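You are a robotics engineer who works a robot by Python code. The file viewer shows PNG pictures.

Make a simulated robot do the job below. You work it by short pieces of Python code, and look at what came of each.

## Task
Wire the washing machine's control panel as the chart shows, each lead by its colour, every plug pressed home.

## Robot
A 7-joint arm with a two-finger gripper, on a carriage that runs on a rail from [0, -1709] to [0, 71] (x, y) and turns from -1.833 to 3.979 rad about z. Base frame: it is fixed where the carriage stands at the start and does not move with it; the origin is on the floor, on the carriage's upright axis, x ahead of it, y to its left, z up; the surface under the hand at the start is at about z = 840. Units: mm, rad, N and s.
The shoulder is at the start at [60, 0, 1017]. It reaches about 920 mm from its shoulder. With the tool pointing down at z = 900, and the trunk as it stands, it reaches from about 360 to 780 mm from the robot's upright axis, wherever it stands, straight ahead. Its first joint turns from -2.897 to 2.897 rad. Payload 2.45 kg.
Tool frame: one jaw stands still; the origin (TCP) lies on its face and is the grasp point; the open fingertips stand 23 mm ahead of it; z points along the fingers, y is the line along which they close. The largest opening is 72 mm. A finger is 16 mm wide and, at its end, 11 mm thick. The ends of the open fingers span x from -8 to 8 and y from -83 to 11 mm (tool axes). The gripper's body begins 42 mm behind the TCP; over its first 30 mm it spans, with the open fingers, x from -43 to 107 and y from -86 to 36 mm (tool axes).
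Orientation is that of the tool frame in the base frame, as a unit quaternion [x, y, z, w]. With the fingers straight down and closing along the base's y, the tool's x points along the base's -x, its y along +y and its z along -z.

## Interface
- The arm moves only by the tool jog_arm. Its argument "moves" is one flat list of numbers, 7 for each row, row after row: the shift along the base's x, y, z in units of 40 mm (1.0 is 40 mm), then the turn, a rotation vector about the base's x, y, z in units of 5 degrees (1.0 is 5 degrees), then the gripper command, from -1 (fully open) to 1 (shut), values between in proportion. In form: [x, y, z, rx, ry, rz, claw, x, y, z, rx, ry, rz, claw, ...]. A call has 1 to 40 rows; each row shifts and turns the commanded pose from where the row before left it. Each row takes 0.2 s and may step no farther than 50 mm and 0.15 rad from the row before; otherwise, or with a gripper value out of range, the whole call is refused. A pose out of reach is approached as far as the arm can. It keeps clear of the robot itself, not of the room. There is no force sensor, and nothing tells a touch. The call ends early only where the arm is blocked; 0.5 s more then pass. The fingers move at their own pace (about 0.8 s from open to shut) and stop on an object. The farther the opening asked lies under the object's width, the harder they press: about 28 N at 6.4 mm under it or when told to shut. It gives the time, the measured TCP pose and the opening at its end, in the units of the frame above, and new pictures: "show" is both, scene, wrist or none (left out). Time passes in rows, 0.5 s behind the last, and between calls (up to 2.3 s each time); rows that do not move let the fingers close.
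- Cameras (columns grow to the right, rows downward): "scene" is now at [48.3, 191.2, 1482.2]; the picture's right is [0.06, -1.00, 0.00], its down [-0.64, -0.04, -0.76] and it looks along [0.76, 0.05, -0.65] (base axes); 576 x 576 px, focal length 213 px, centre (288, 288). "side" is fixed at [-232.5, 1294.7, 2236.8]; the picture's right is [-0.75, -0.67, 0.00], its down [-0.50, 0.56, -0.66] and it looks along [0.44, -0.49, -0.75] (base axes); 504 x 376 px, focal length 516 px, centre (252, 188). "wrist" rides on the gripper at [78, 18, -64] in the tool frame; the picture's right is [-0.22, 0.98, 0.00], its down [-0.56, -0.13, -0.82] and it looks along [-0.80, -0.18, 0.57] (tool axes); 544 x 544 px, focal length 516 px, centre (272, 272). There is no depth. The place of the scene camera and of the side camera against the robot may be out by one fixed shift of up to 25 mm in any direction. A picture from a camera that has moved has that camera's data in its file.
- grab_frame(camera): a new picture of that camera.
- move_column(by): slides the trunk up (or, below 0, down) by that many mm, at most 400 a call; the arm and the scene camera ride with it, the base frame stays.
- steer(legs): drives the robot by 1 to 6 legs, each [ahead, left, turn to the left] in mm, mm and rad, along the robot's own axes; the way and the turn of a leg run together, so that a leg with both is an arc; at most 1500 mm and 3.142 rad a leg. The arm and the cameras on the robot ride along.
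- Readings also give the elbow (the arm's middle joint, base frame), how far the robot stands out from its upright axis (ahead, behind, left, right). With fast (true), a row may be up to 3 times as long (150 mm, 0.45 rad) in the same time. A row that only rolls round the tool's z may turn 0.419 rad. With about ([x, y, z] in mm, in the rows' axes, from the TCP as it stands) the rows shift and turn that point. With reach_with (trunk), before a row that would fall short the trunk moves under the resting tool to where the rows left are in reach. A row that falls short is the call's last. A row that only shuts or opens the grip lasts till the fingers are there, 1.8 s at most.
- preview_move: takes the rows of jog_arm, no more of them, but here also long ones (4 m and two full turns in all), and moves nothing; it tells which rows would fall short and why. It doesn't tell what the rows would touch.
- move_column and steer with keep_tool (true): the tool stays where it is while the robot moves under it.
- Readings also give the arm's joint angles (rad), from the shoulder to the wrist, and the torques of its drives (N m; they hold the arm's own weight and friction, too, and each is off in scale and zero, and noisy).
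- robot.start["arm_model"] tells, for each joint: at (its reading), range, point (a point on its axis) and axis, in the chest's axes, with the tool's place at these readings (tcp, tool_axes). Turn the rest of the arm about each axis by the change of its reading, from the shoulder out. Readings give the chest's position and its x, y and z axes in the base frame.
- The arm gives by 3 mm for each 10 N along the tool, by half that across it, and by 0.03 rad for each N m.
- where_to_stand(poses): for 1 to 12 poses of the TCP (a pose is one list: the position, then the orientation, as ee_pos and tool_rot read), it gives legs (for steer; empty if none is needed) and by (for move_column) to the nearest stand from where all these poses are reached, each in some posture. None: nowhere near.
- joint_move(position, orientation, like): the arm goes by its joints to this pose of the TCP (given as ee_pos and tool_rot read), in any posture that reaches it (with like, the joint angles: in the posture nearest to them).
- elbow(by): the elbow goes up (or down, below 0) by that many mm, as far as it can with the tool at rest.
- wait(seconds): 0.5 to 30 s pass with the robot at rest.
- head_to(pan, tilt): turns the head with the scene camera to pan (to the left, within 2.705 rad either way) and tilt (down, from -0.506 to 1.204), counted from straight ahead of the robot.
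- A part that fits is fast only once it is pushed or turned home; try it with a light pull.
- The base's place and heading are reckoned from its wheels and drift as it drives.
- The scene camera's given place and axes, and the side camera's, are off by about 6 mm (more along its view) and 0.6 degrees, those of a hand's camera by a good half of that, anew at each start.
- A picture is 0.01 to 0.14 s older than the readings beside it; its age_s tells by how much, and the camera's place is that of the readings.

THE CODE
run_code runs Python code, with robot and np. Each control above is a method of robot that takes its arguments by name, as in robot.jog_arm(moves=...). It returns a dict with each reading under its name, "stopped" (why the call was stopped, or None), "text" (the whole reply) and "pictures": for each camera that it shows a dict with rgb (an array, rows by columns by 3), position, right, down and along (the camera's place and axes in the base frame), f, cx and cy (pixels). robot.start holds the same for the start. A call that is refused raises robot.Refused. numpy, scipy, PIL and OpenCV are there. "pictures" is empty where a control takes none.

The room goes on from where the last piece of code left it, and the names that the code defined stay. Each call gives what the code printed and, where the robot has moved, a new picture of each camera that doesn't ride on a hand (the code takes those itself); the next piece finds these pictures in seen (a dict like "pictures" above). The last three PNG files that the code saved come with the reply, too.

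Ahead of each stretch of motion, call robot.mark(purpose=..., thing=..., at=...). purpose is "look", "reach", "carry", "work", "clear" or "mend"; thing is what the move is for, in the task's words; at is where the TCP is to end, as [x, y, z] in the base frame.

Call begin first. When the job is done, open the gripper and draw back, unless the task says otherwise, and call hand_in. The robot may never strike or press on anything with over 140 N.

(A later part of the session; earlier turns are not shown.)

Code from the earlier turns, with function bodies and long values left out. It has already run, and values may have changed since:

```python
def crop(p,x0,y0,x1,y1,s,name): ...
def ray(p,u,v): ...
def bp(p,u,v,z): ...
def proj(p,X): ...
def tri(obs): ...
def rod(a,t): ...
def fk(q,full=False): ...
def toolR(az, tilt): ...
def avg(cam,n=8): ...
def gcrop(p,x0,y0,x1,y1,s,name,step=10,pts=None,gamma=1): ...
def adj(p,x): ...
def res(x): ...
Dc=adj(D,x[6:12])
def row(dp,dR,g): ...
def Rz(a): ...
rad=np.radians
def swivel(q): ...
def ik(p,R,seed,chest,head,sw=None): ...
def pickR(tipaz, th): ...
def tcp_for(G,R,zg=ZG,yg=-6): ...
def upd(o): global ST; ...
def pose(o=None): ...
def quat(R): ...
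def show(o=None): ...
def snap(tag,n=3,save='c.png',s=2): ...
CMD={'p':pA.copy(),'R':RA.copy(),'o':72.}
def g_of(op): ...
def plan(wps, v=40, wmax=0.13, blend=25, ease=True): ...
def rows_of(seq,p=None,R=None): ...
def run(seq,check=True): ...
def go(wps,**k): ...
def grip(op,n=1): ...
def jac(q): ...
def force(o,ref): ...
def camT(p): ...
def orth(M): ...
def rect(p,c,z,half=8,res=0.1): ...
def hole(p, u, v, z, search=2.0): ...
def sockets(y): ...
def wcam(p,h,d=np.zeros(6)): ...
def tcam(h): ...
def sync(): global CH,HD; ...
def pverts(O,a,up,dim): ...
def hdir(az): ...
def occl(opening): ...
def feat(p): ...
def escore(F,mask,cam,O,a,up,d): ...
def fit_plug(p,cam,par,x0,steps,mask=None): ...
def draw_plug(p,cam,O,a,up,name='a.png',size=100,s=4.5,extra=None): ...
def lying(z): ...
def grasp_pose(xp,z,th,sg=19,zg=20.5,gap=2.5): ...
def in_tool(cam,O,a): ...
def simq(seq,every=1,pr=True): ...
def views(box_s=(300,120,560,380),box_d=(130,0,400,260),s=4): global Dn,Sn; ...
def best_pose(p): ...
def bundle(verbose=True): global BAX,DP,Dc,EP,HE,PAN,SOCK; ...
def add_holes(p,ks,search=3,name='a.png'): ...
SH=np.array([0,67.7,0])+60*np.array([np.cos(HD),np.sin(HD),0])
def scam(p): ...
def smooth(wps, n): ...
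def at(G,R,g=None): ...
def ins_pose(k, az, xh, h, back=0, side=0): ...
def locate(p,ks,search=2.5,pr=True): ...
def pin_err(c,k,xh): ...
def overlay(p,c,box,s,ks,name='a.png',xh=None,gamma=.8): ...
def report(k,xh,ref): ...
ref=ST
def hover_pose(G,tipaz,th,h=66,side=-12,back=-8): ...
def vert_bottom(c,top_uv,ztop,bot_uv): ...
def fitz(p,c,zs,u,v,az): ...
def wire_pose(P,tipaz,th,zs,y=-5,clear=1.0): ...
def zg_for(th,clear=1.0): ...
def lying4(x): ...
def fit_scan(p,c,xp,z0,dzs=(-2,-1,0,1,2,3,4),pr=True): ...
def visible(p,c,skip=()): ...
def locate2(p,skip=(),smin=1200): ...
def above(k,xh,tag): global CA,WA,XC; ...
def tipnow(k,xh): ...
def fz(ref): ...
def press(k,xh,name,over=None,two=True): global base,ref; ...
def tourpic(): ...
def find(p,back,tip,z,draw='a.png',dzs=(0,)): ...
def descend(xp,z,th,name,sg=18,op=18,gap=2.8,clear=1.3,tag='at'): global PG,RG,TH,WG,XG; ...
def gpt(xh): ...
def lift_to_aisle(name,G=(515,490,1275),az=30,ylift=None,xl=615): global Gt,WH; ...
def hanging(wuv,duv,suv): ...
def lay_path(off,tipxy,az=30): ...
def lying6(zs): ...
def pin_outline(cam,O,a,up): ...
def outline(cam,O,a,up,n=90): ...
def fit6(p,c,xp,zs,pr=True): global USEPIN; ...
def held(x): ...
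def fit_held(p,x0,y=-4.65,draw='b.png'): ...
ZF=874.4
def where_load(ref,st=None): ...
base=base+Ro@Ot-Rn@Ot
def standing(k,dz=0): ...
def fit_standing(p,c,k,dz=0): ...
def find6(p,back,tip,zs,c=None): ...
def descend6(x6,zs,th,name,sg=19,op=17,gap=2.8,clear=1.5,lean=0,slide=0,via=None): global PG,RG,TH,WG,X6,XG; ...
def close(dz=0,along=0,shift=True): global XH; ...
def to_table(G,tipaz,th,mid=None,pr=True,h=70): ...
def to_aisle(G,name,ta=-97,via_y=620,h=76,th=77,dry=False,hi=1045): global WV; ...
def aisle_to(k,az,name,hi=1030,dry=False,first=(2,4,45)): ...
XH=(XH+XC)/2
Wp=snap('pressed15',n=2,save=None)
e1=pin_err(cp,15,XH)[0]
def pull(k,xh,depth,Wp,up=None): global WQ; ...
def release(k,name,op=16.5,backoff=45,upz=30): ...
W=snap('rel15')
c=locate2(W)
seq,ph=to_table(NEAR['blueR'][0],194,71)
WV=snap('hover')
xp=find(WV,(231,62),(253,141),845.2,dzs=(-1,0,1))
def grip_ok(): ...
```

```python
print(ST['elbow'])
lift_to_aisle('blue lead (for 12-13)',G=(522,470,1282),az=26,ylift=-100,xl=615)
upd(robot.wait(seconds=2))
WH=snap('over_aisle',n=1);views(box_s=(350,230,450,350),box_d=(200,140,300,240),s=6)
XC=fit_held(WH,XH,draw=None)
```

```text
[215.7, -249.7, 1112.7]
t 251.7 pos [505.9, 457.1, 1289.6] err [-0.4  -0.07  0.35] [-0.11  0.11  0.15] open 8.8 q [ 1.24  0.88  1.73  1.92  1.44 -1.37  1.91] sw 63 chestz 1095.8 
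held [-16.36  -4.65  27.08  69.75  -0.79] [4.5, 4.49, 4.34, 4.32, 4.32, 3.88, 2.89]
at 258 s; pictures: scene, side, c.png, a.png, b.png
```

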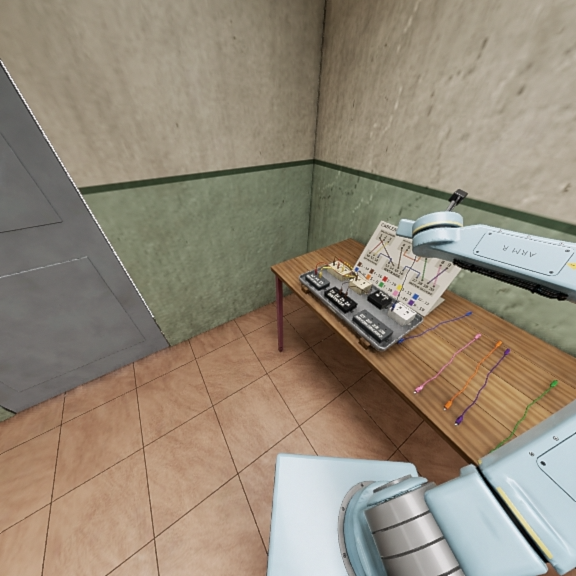

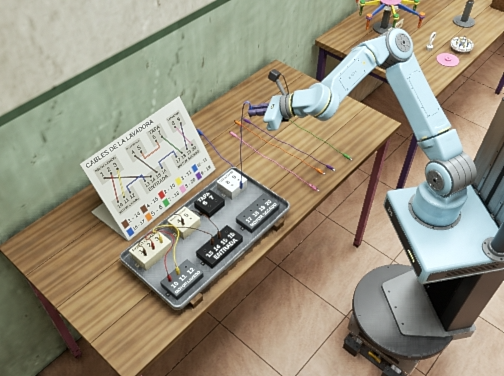

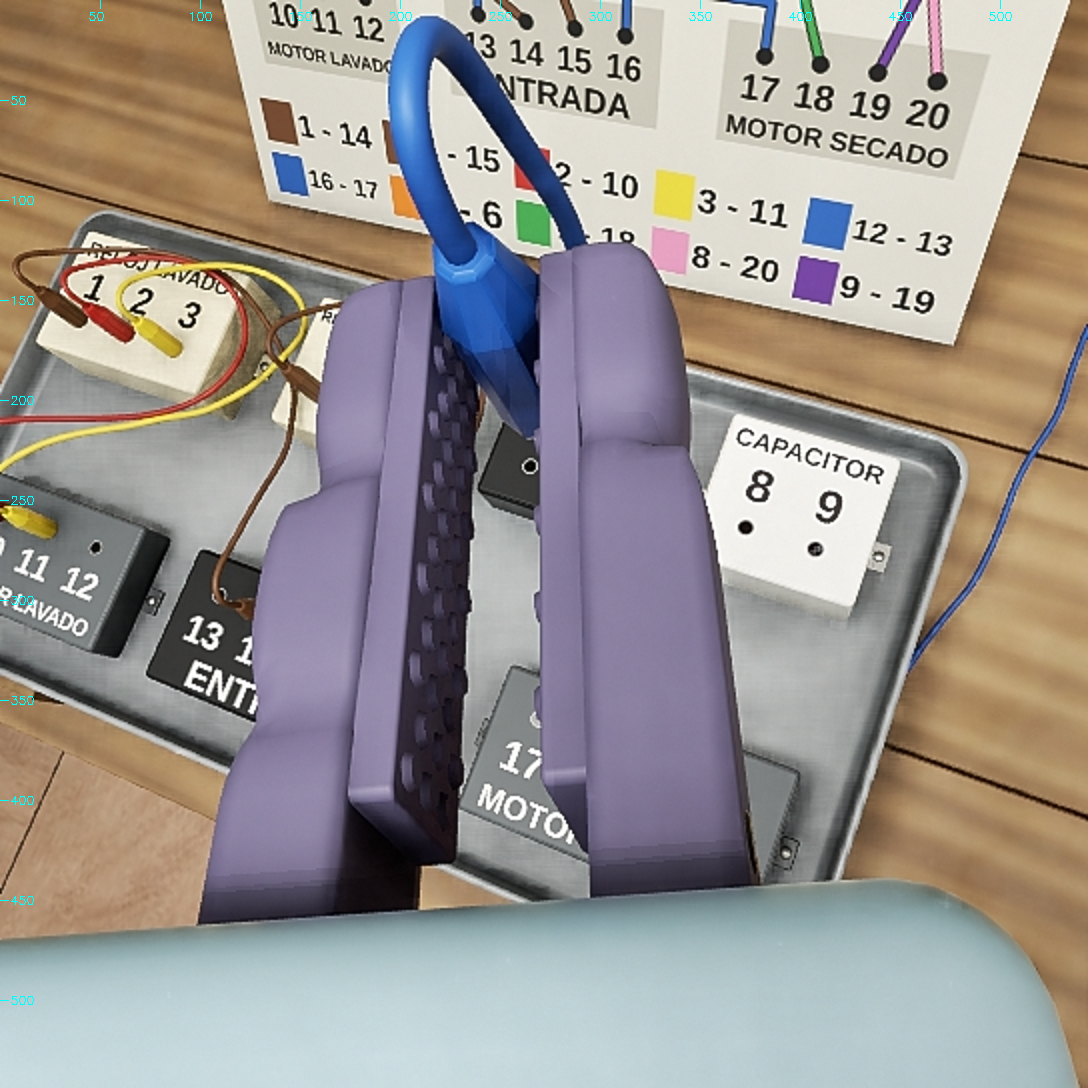

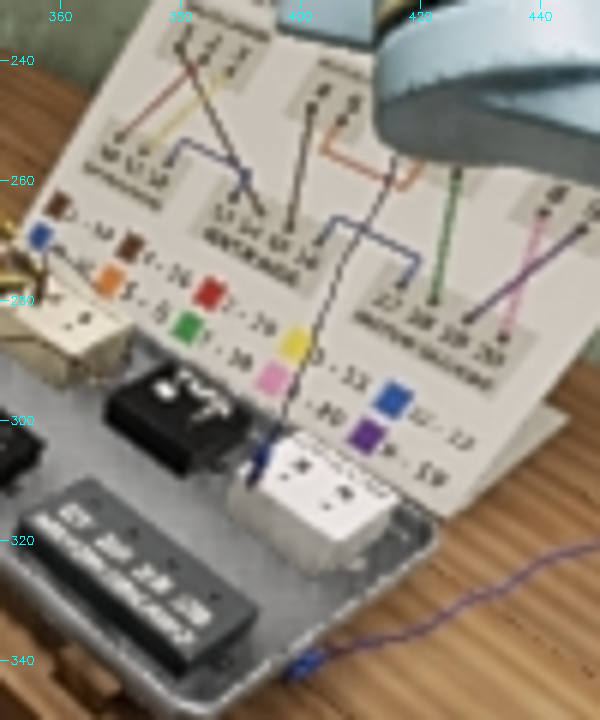

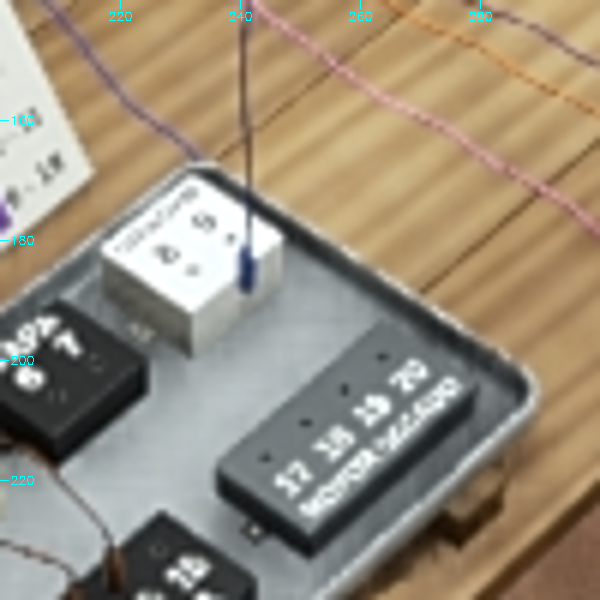

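```python
XH=(XH+XC)/2;Gt=gpt(XH)
off=hanging(None,(241.3,185),(393.6,306.5))
wp,R1,(x,y,zt)=lay_path(off,(553,478),az=26);print(x,y,zt)
pI,RI=ins_pose(13,21,XH,7)
wp+=[(at([530,600,1158],R1),R1,0,36),(at([515,675,1108],R1),R1,0,36),(at([486,719,1040],RI),RI,0,36),(pI+[0,0,35],RI,0,30),(pI,RI,0,12)]
seq=plan(wp);qs=np.array(simq(seq,4));assert qs[:,6].max()<2.9
robot.mark(purpose='carry',thing='blue plug to socket 13',at=[float(v) for v in pI])
run(seq);above(13,XH,'above13');views(box_s=(320,230,440,350),box_d=(130,160,300,300),s=5)
```

```text
hanging [550.88 483.14 959.95] [array([0., 0.]), array([ 0., -0.])] offset [  28.86   13.13 -322.05]
524.1364102868488 464.8652430697812 1220.4499767393522
0 [ 506.6   456.02 1282.54] [ 1.24  0.89  1.72  1.93  1.42 -1.37  1.93] 0.0 0.02 
4 [ 508.43  452.88 1231.26] [ 1.23  0.94  1.65  2.02  1.31 -1.4   2.05] 0.0 0.03 
8 [ 512.77  515.96 1180.34] [ 1.01  1.02  1.49  1.94  1.22 -1.47  2.15] 0.0 0.08 
12 [ 503.26  642.35 1128.48] [ 0.66  1.14  1.32  1.64  1.17 -1.51  2.18] 0.0 0.08 
16 [ 469.26  707.66 1023.29] [ 0.41  1.31  1.18  1.46  1.13 -1.66  2.38] 0.0 0.04 
20 [469.32 707.8  950.34] [ 0.39  1.42  1.11  1.43  1.03 -1.65  2.46] 0.0 0.02 
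21 [469.32 707.8  944.5 ] [ 0.39  1.43  1.1   1.43  1.02 -1.65  2.46] 0.0 0.01 
t 262.4 pos [469.4, 709.5, 944.4] err [ 0.08  1.7  -0.1 ] [-0.3   0.22  0.33] open 8.8 q [ 0.41  1.47  1.17  1.43  0.99 -1.67  2.42] sw 68 chestz 1096.2 
 hole 12 [-0.52 -0.62] 11292 
held [-16.39  -4.65  26.74  70.31  -1.49] [5.1, 5.09, 5.08, 4.83, 4.76, 4.65, 4.47]
pin err (array([0.05, 1.77, 7.24]), array([-0.7 , -0.42])) with earlier fit [0.42 1.92 7.16]
at 266 s; pictures: scene, side, c.png, a.png, b.png
```

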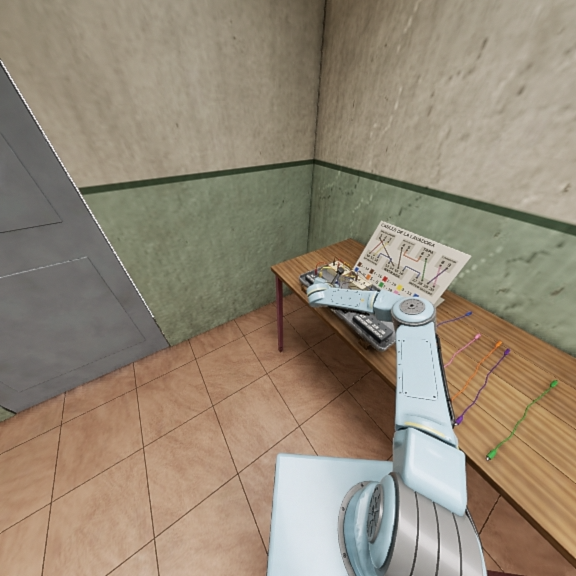

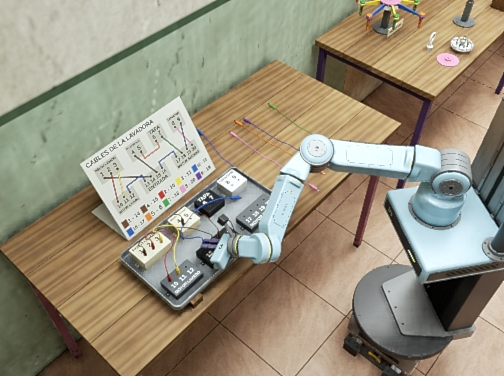

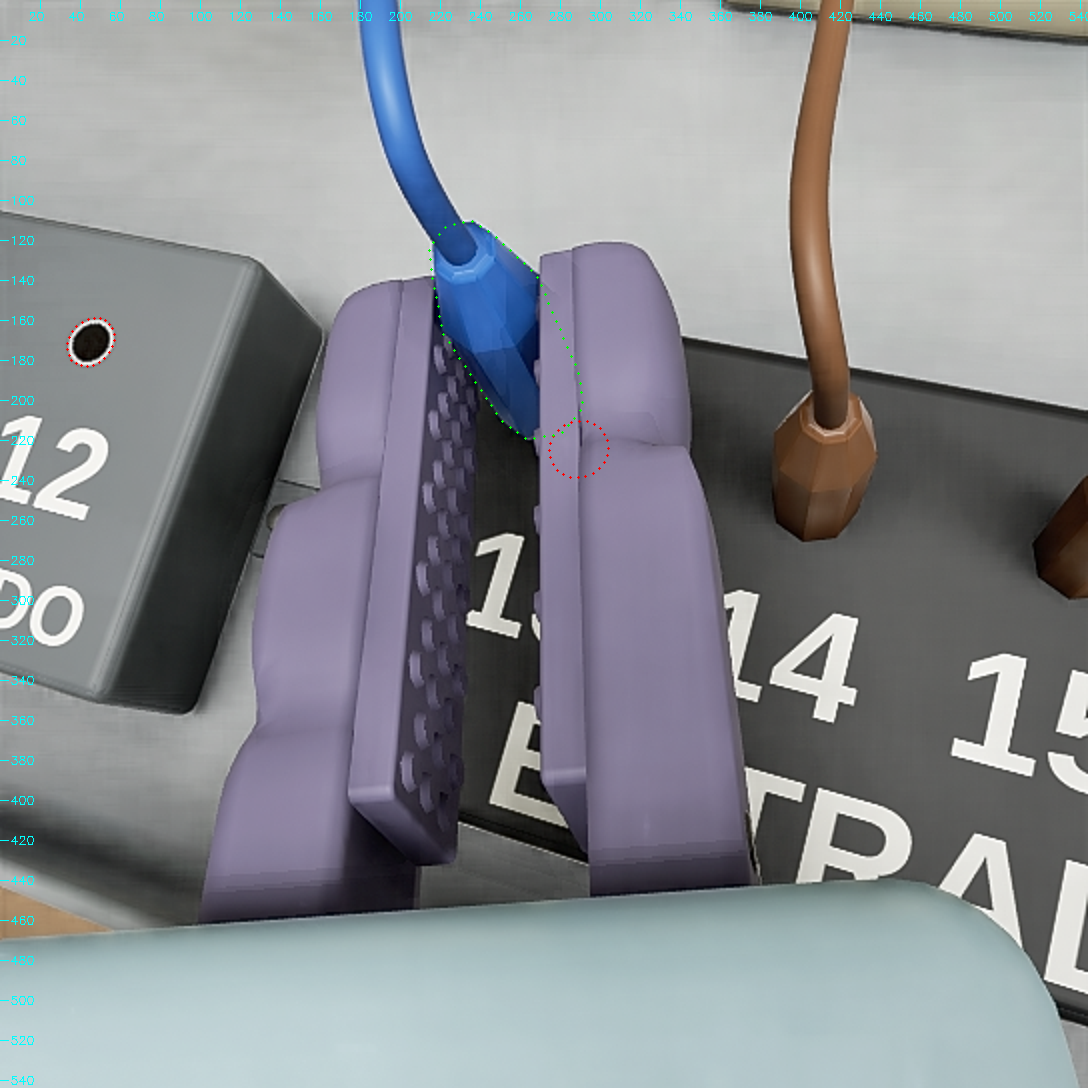

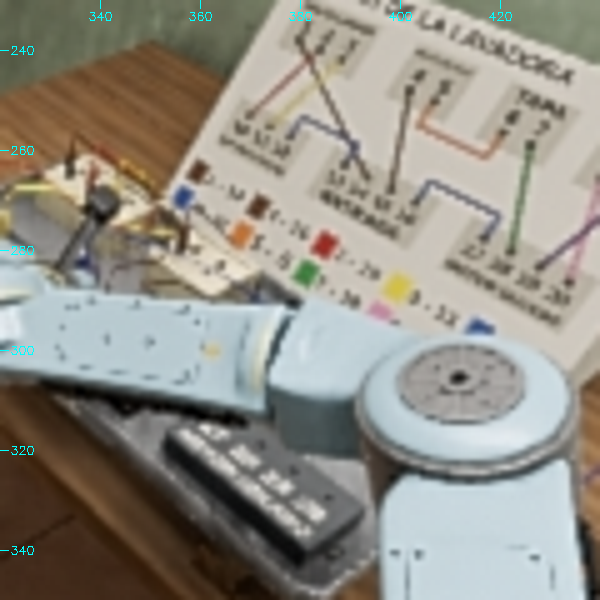

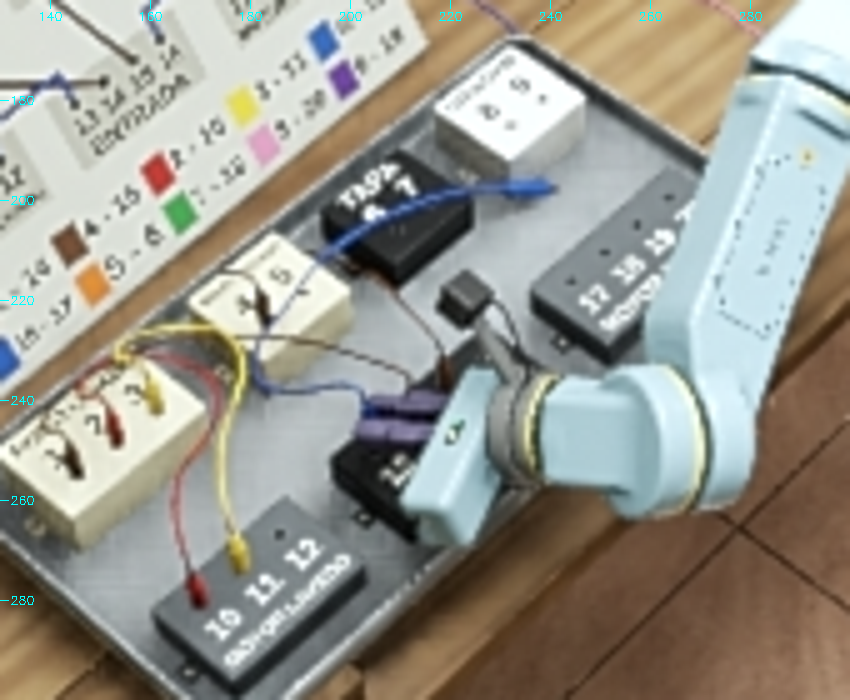

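```python
print(fit_standing(WA,CA,14,0))
XH=(XH+XC)/2
def press(k,xh,name,over=None,two=True):
    global base,ref
    e,_=pin_err(CA,k,xh);base=CMD['p']-e;ref=ST;r=np.linalg.norm((SOCK[k]-SH)[:2]);over=over or max(10,12.5*(r/930)**2)
    robot.mark(purpose='work',thing=f'{name} plug into socket {k}',at=[float(v) for v in base-[0,0,10]])
    if two:
        go([(base+[0,0,2],None,0,5),(base+[0,0,-7],None,0,5)],ease=False);t=tipnow(k,xh);print('   tip',t,'Fz',round(fz(ref),1))
        if t[2]>-2.2: print('NOT ENTERED');return False
        go([(base+[0,0,-10-over],None,0,4)],ease=False)
    else: go([(base+[0,0,2],None,0,5),(base+[0,0,-10-over],None,0,4.5)],ease=False)
    t1=tipnow(k,xh);F=fz(ref);print('   tip',t1,'Fz',round(F,1))
    global Wp,e1
    Wp=snap(f'pressed{k}',n=2,save=None);cp=locate2(Wp);e1=pin_err(cp,k,xh)[0];print('   by camera',e1)
    if e1[2]>-9.0 or F>-15: print('CHECK: not at depth or low force');overlay(Wp,cp,(0,0,544,544),2,[k],'c.png',xh=xh);return False
    return pull(k,xh,e1[2],Wp)
ok=press(13,XH,'blue',two=True)
```

```text
(array([-0.21,  0.29, 19.72,  1.71,  0.81]), np.float64(5.519394883657802))
t 267.3 pos [467.9, 706.8, 932.6] err [-1.18  0.84  2.3 ] [ 0.26 -0.35  0.08] open 9.1 q [ 0.41  1.49  1.15  1.43  0.97 -1.69  2.45] sw 68 chestz 1096.3 
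   tip [-1.4  -0.89 -4.71] Fz -7.9
t 268.6 pos [467.7, 707.3, 927.5] err [-1.38  1.34 10.2 ] [ 0.7  -0.95  0.02] open 8.9 q [ 0.4   1.5   1.14  1.42  0.95 -1.68  2.46] sw 67 chestz 1095.9 
   tip [-1.23 -0.14 -9.54] Fz -24.2
   by camera [ -1.06  -0.42 -10.15]
t 269.7 pos [467.9, 707.0, 927.3] err [-1.18  1.04 -4.54] [-0.12  0.16 -0.12] open 9.3 q [ 0.4   1.49  1.15  1.42  0.98 -1.68  2.45] sw 67 chestz 1095.0 
   up 4.3 pull Fz 4.9 tip [-0.78 -0.77 -9.92] moved 0.23 by reading -0.2
HOLDS
at 270 s; pictures: scene, side, b.png
```

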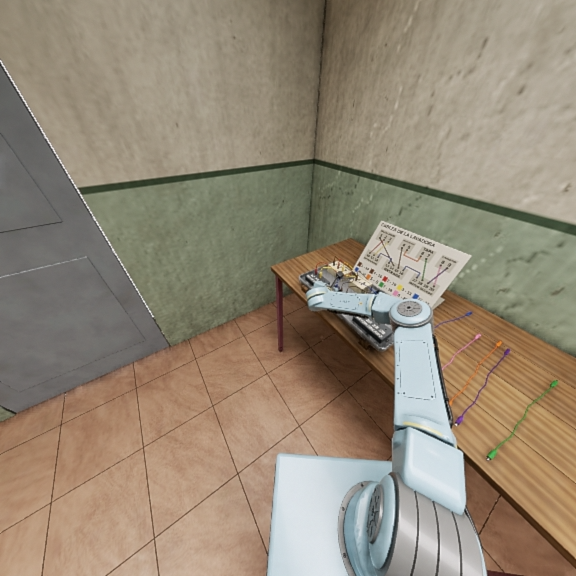

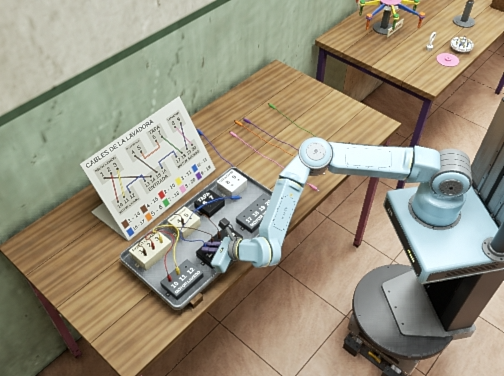

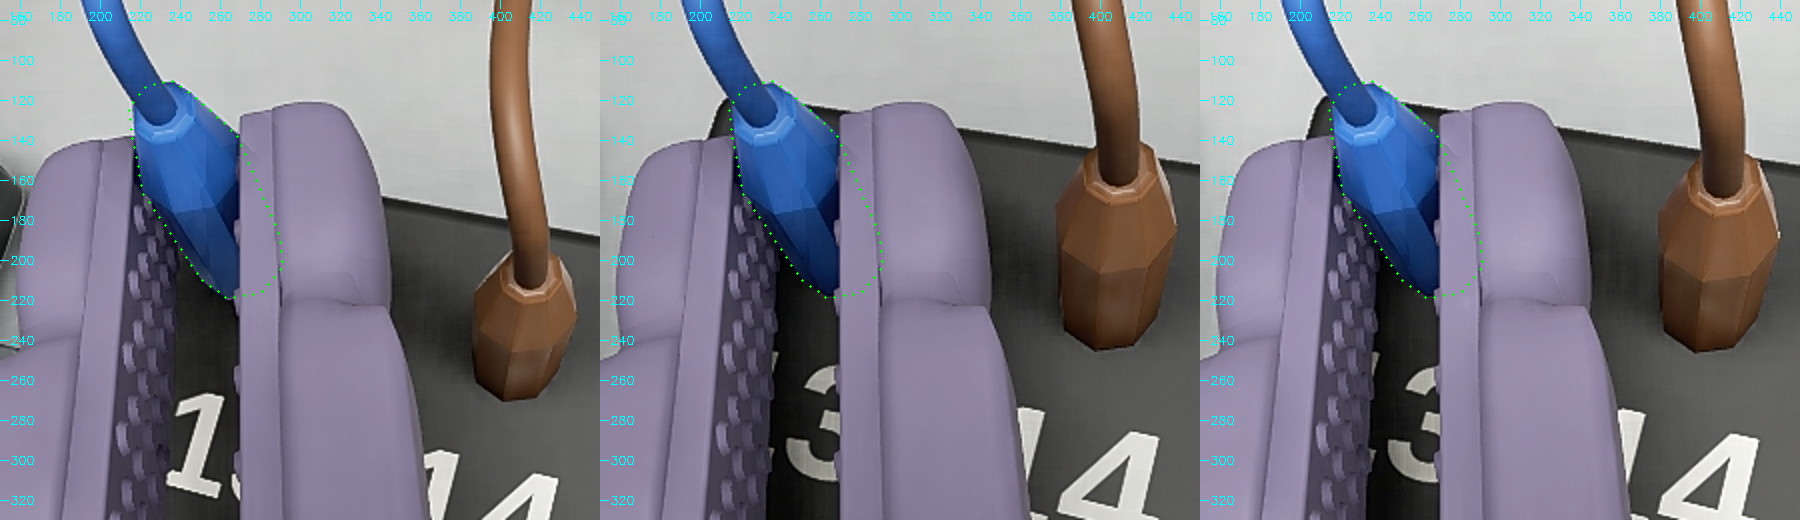

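```python
release(13,'blue')
W=snap('rel13');c=locate2(W)
for k in (13,14): print(k,fit_standing(W,c,k,0))
views(box_s=(340,270,440,360),box_d=(160,160,300,270),s=6)
```

```text
t 271.2 pos [428.9, 686.3, 957.9] err [ 0.75 -0.73 -1.44] [-0.16  0.38 -0.14] open 16.2 q [ 0.43  1.45  1.2   1.6   1.09 -1.87  2.55] sw 69 chestz 1097.6 
 hole 12 [-0.02 -1.22] 9413 
13 (array([-0.33, -0.42, 19.95,  0.95, -0.29]), np.float64(6.361156926635366))
14 (array([-0.39, -0.36, 22.06,  1.72,  0.73]), np.float64(5.533469127534229))
at 271 s; pictures: scene, side, c.png, a.png, b.png
```

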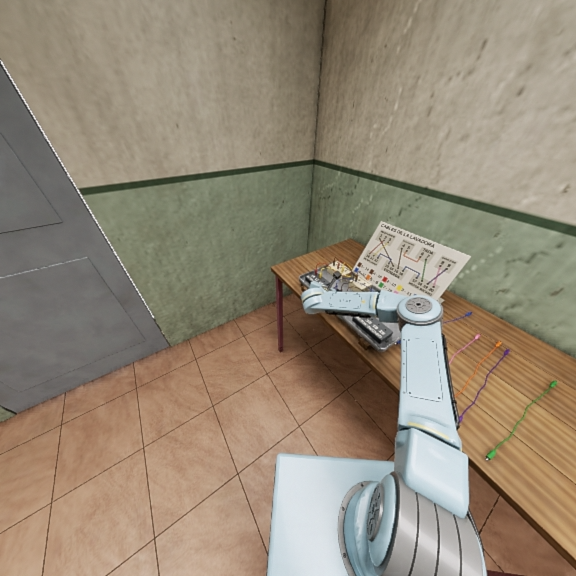

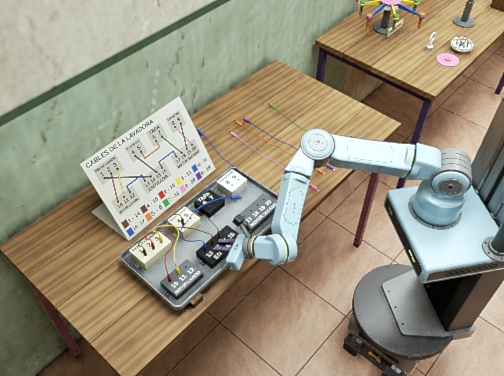

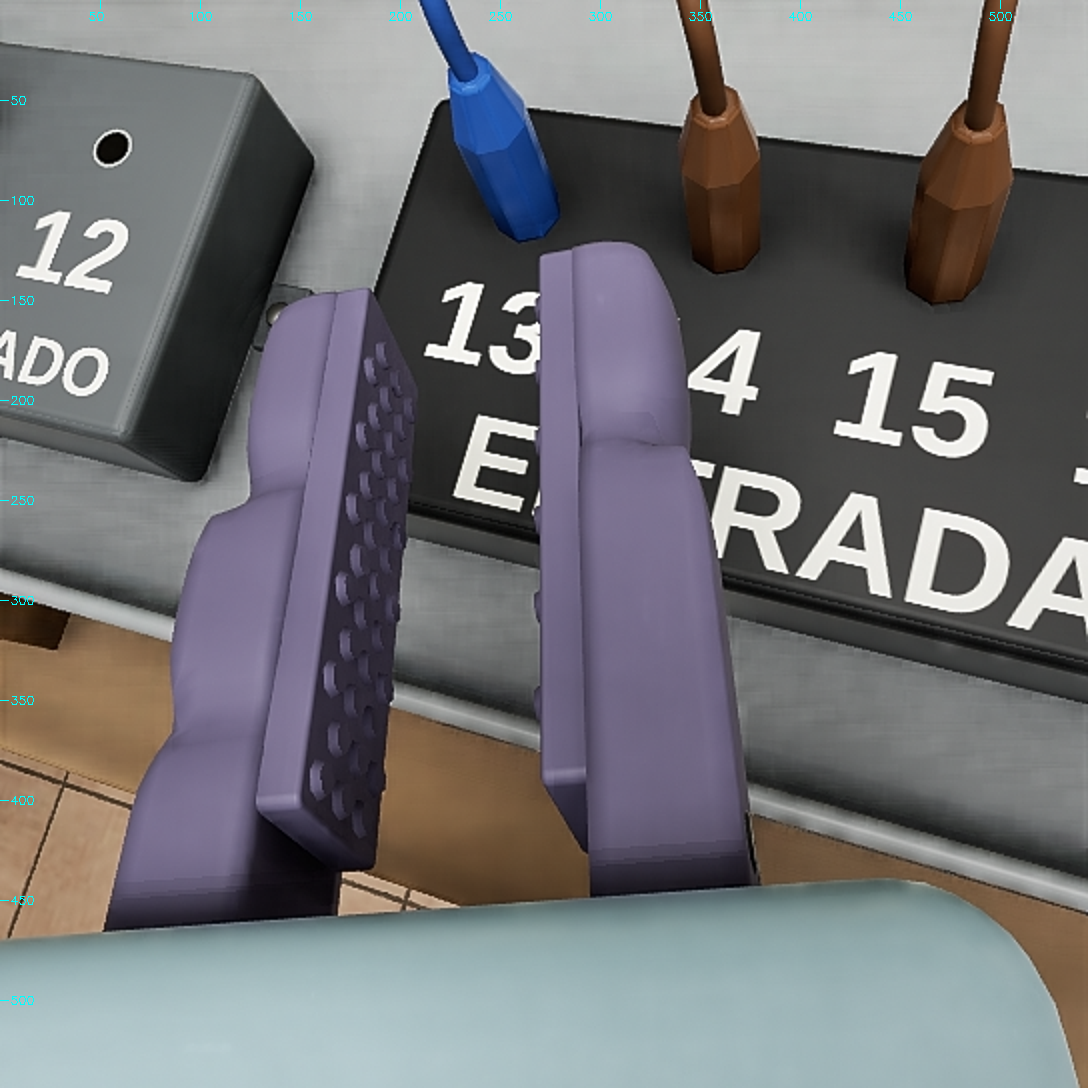

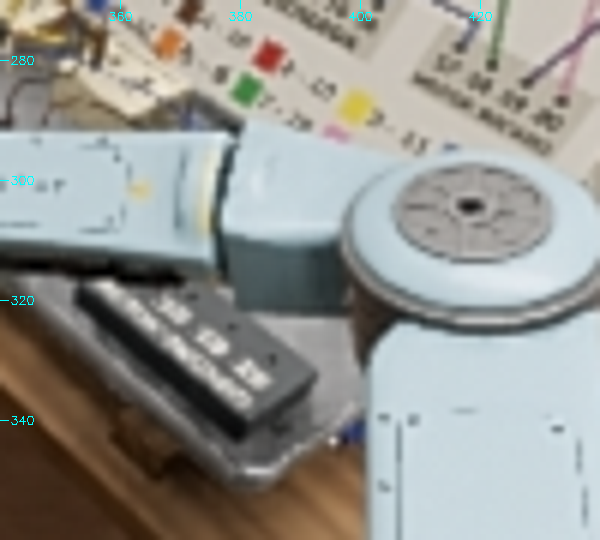

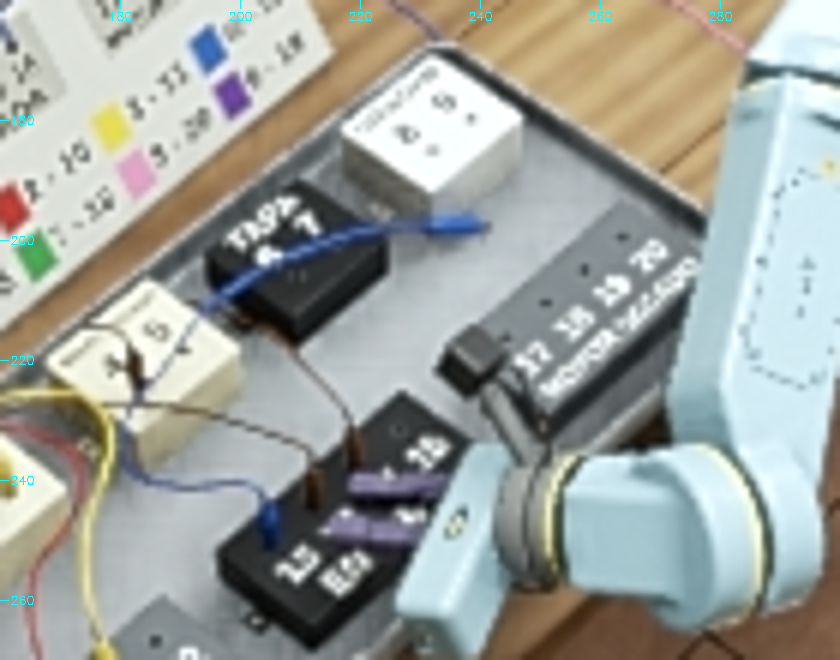

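```python
T=bp(Dc,241.5,197.8,878)
for z in (880,886,892,900): B=bp(Dc,231,197.4,z);print(B,T,np.linalg.norm(T-B),np.degrees(np.arctan2(*(T-B)[1::-1])))
print(bp(Dc,223,198.5,900),bp(Dc,223,198.5,910),bp(Dc,205,203,920))
seq=to_aisle((553,490),'x',ta=-112,via_y=600,dry=True,th=85)
```

```text
[587.75 496.76 880.  ] [561.08 472.81 878.  ] 35.89783079668341 -138.06135837159866
[584.11 500.34 886.  ] [561.08 472.81 878.  ] 36.7705552362591 -129.90079545646077
[580.47 503.92 892.  ] [561.08 472.81 878.  ] 39.23773344310531 -121.92244020245153
[575.61 508.69 900.  ] [561.08 472.81 878.  ] 44.527395672923284 -112.04336418393187
[592.21 530.22 900.  ] [586.02 536.02 910.  ] [610.2  595.32 920.  ]
0 [425.95 683.07 972.53] [ 0.46  1.41  1.23  1.64  1.13 -1.81  2.48] 0.0 0.07 
2 [ 423.79  665.83 1020.52] [ 0.57  1.28  1.34  1.69  1.34 -1.54  2.14] 0.0 0.19 
4 [ 473.75  637.53 1031.05] [ 0.68  1.24  1.37  1.56  1.62 -1.3   1.6 ] 0.0 0.28 
6 [ 523.71  609.23 1041.57] [ 0.71  1.23  1.36  1.31  2.06 -1.33  1.04] 0.0 0.27 
8 [ 552.57  566.54 1020.24] [ 0.7   1.26  1.32  1.12  2.36 -1.57  0.74] 0.0 0.13 
10 [571.21 516.89 983.5 ] [ 0.69  1.33  1.28  0.98  2.52 -1.85  0.58] 0.0 0.15 
12 [573.32 508.27 954.34] [ 0.7   1.37  1.26  0.99  2.49 -1.84  0.55] 0.0 0.02 
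13 j5 max 2.52 j6 -1.86 -1.28
at 271 s; pictures: none, as the robot has not moved
```

```python
to_aisle((566,490),'blue lead, second plug',ta=-116,via_y=600,th=86,h=84)
```

```text
13 j5 max 2.53 j6 -1.87 -1.29
t 274.2 pos [586.7, 506.8, 961.1] err [-0.53  0.66 -1.64] [0.06 0.23 0.16] open 19.6 q [ 0.71  1.46  1.47  0.93  2.39 -2.    0.68] sw 82 chestz 1096.1
at 274 s; pictures: scene, side, c.png, a.png, b.png
```

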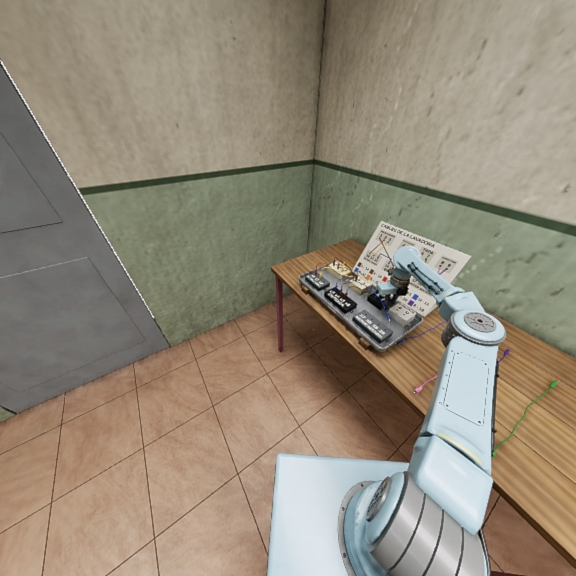

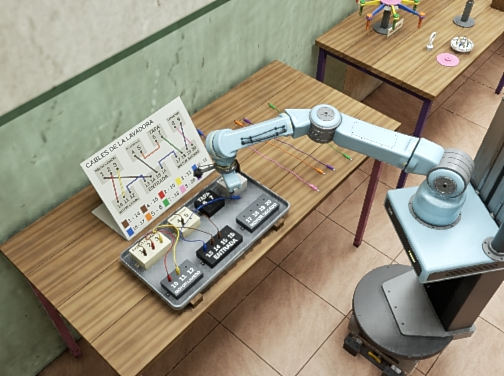

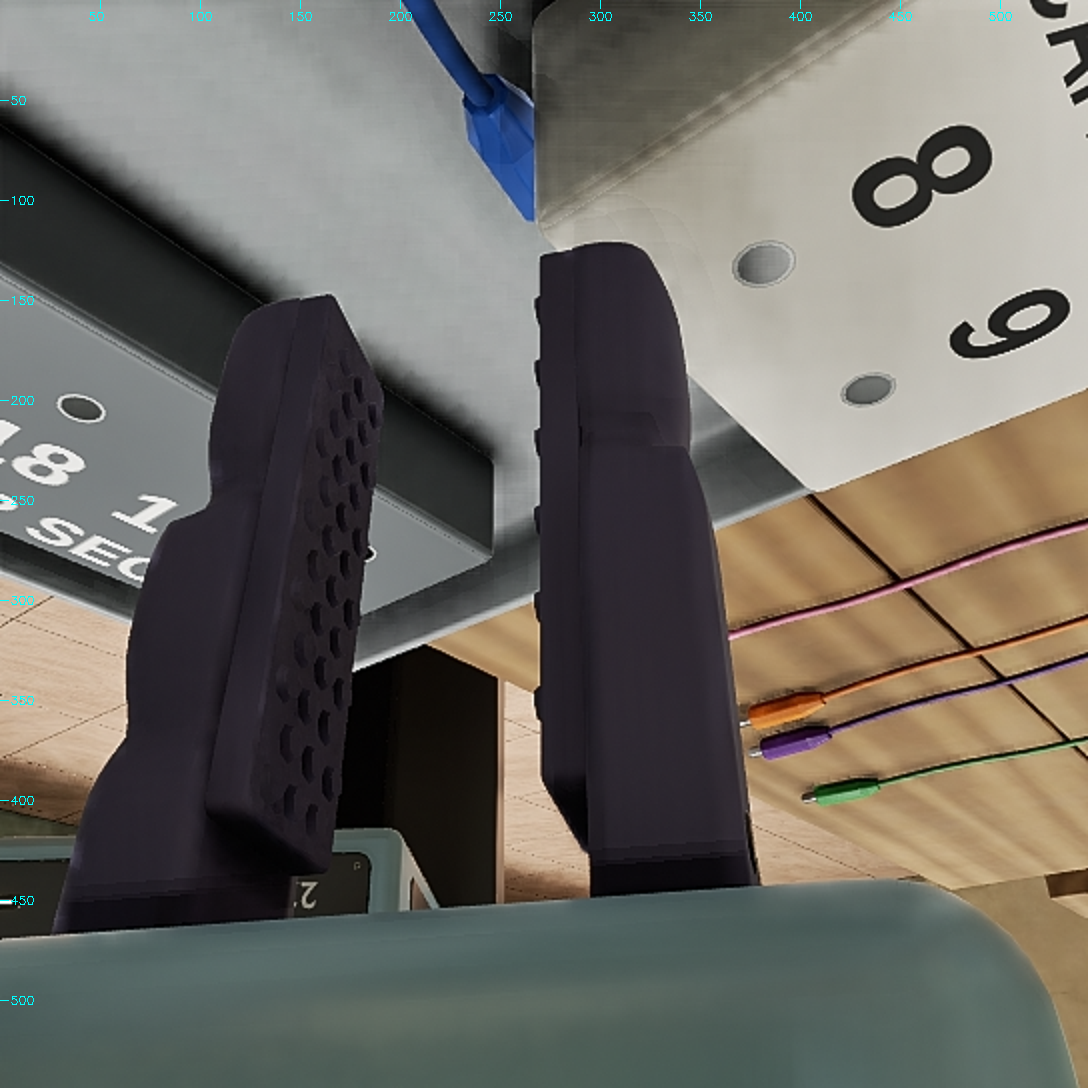

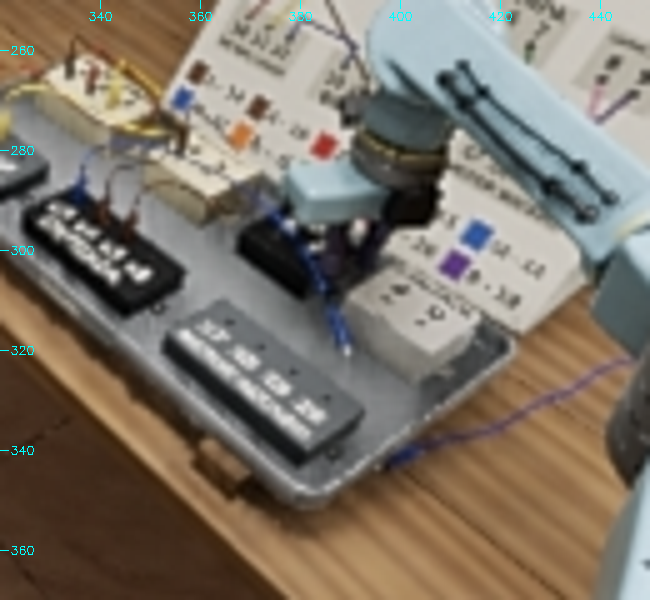

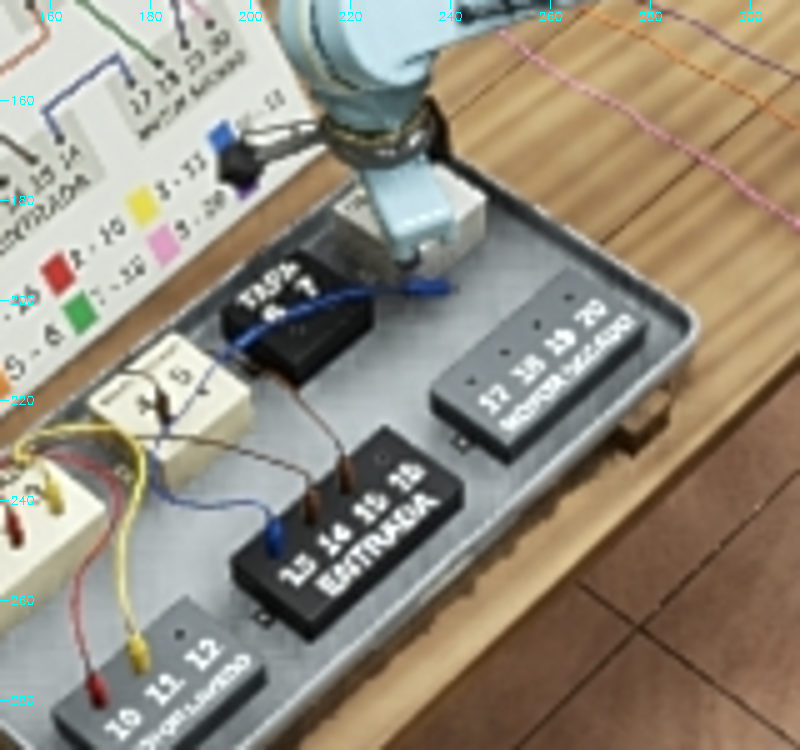

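```python
c=locate2(WV)
S2=scam(avg('scene',6));D2=avg('side',6)
B,e=tri([(c,241,46),(Dc,231,197.3),(S2,386.5,312.5)]);print('back',B,e)
T,e=tri([(Dc,241.3,197.7),(S2,389.5,320.3)]);print('tip',T,e,np.linalg.norm(T-B),np.degrees(np.arctan2(*(T-B)[1::-1])))
print('block corner top',bp(c,269,114,918.75),'far corner',bp(c,407,246,918.75),'left edge',bp(c,440,2,918.75),'bottom',bp(c,268,8,ZF))
gcrop(WV,190,0,310,130,7,'c.png',step=10,gamma=.7);gcrop(S2,370,290,410,330,18,'a.png',step=5);gcrop(D2,210,180,255,215,18,'b.png',step=5);
```

```text
hole 8 [-0.37  0.49] 931 REJ
 hole 9 [-0.33  0.53] 1607 
 hole 18 [-0.56  0.5 ] 4811 
back [576.12 506.6  894.57] [array([-3.4, -2.7]), array([0.4, 0.7]), array([ 0.8, -0.3])]
tip [557.66 476.95 883.47] [array([0.1, 0.3]), array([ 0.2, -0.1])] 36.65153657086222 -121.90559056024465
block corner top [580.99 500.02 918.75] far corner [581.19 425.58 918.75] left edge [624.55 500.87 918.75] bottom [580.66 499.19 874.4 ]
at 274 s; pictures: c.png, a.png, b.png
```

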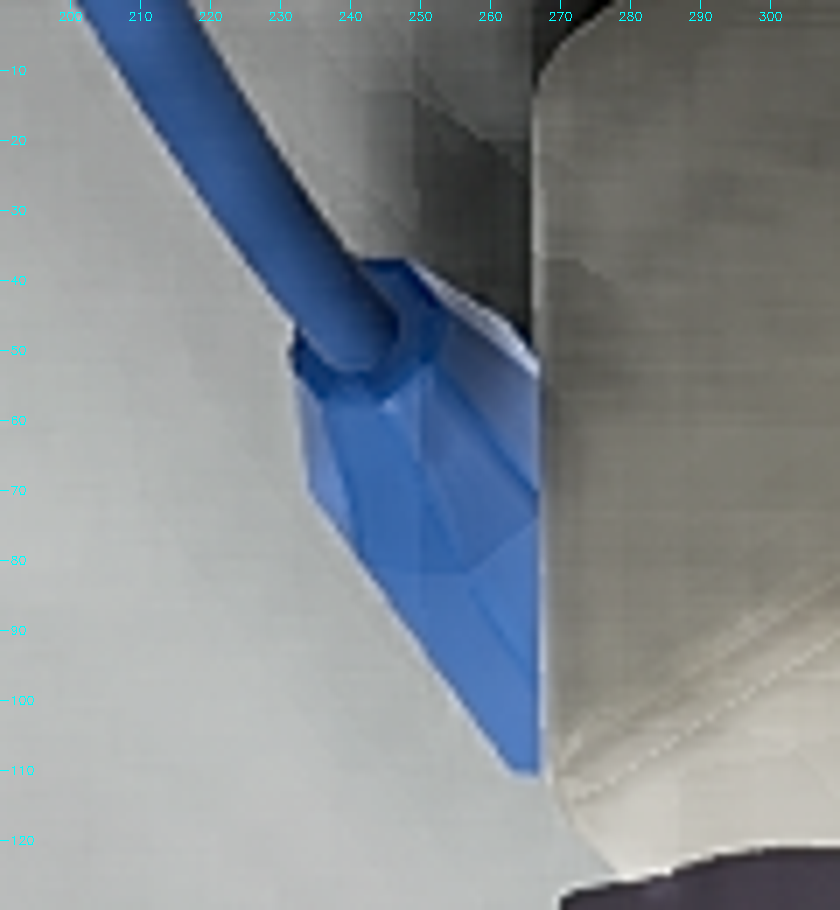

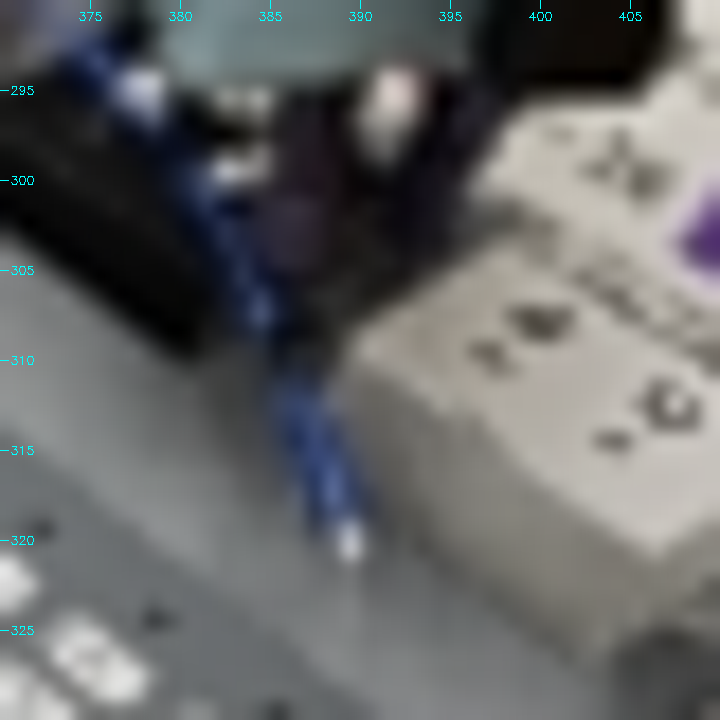

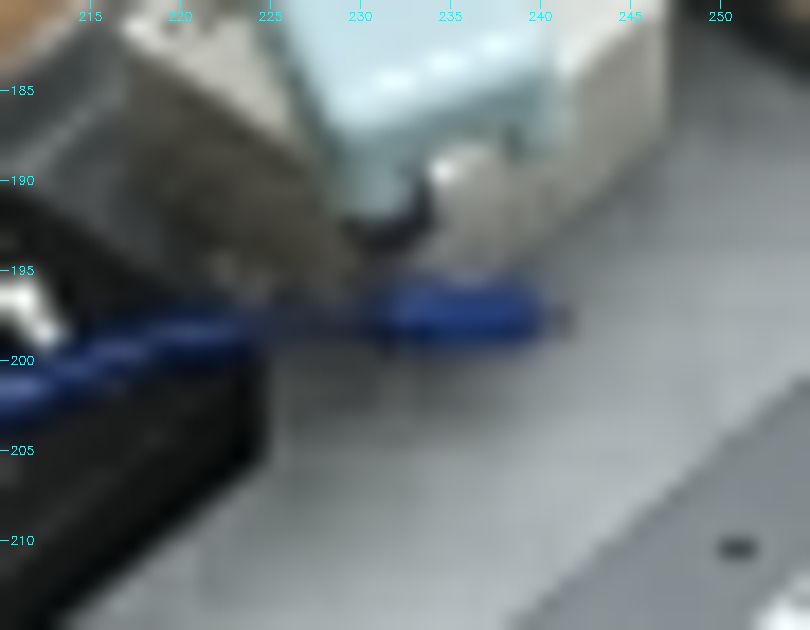

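```python
m=occl(WV['st']['opening']);print(m.dtype,m.shape,m[50,50],m[300,330])
def fit6m(p,c,xp,zs,xmax=None,pts=(10,20,28)):
    m=occl(p['st']['opening']).copy()
    if xmax: m[:,xmax:]=m[300,330]
    out=[]
    for pt in pts:
        for rl in(-15,0,15):
            x,s=fit_plug(p,c,lying6(zs),[xp[0],xp[1],xp[2],pt,rl],[.8,.8,2,3,8],mask=m);out.append((s,list(x)))
    out.sort(reverse=True);[print('  ',round(s,2),np.array(x)) for s,x in out[:4]];return np.array(out[0][1])
x6=fit6m(WV,c,[561,481,-120],ZF,265)
O,a,up=lying6(ZF)(x6);print('O',O,'G',O-19*a,'back',O-34*a,'wire',O-48*a)
draw_plug(WV,c,O,a,up,'a.png',size=80,s=5)
for z in (898,902,906): print(z,bp(c,209,0,z),bp(Dc,226,198,z))
```

```text
uint8 (544, 544) 0 1
   6.05 [ 565.21  477.87 -113.16   27.57  -69.  ]
   5.97 [ 565.12  477.39 -112.74   26.81  -27.3 ]
   5.77 [ 565.38  476.79 -111.72   26.21  -12.92]
   5.67 [ 565.36  476.52 -111.48   25.81   -8.6 ]
O [565.21 477.87 880.37] G [571.83 493.36 889.16] back [577.06 505.58 896.11] wire [581.94 516.99 902.59]
898 [580.15 521.1  898.  ] [587.49 520.7  898.  ]
902 [582.   522.73 902.  ] [585.03 523.05 902.  ]
906 [583.86 524.35 906.  ] [582.58 525.39 906.  ]
at 274 s; pictures: a.png
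```

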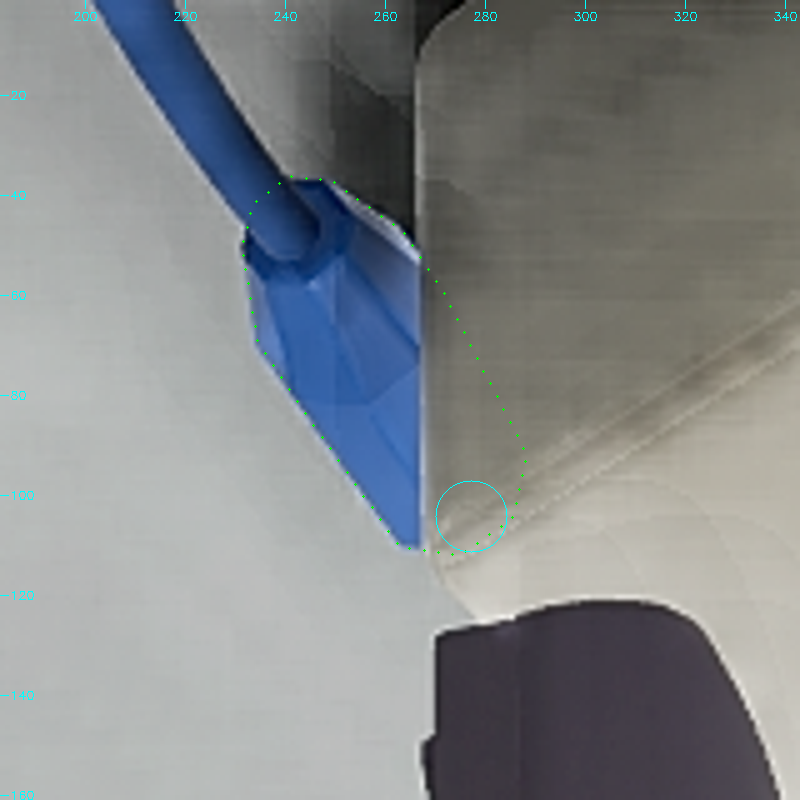

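```python
Rs=toolR(rad(70),0);F=np.array([588.1,517.6,915.5])
E=F+[-29,0,-3]
seq=plan([(F+[0,0,22],Rs,17,25),(F,Rs,17,11),(E,Rs,17,10)])
qs=np.array(simq(seq,2))
robot.mark(purpose='reach',thing='blue lead, second plug',at=[float(v) for v in E])
run(seq);WV=snap('swept');views(box_s=(360,280,430,350),box_d=(190,160,280,240),s=9)
```

```text
0 [587.56 510.59 952.95] [ 0.71  1.46  1.47  0.95  2.35 -1.94  0.62] 0.0 0.06 
2 [588.1  517.6  926.03] [ 0.72  1.5   1.45  0.97  2.28 -1.83  0.52] 0.0 0.02 
4 [580.5  517.6  914.71] [ 0.73  1.51  1.45  1.02  2.25 -1.81  0.54] 0.0 0.04 
6 [563.38 517.6  912.94] [ 0.76  1.51  1.45  1.11  2.24 -1.8   0.61] 0.0 0.04 
7 [559.1 517.6 912.5] [ 0.76  1.51  1.45  1.13  2.24 -1.8   0.62] 0.0 0.02 
t 276.3 pos [558.9, 518.2, 911.7] err [-0.2  0.6 -0.8] [-0.13  0.19  0.21] open 16.9 q [ 0.76  1.53  1.5   1.12  2.22 -1.84  0.64] sw 85 chestz 1094.4
at 277 s; pictures: scene, side, c.png, a.png, b.png
```

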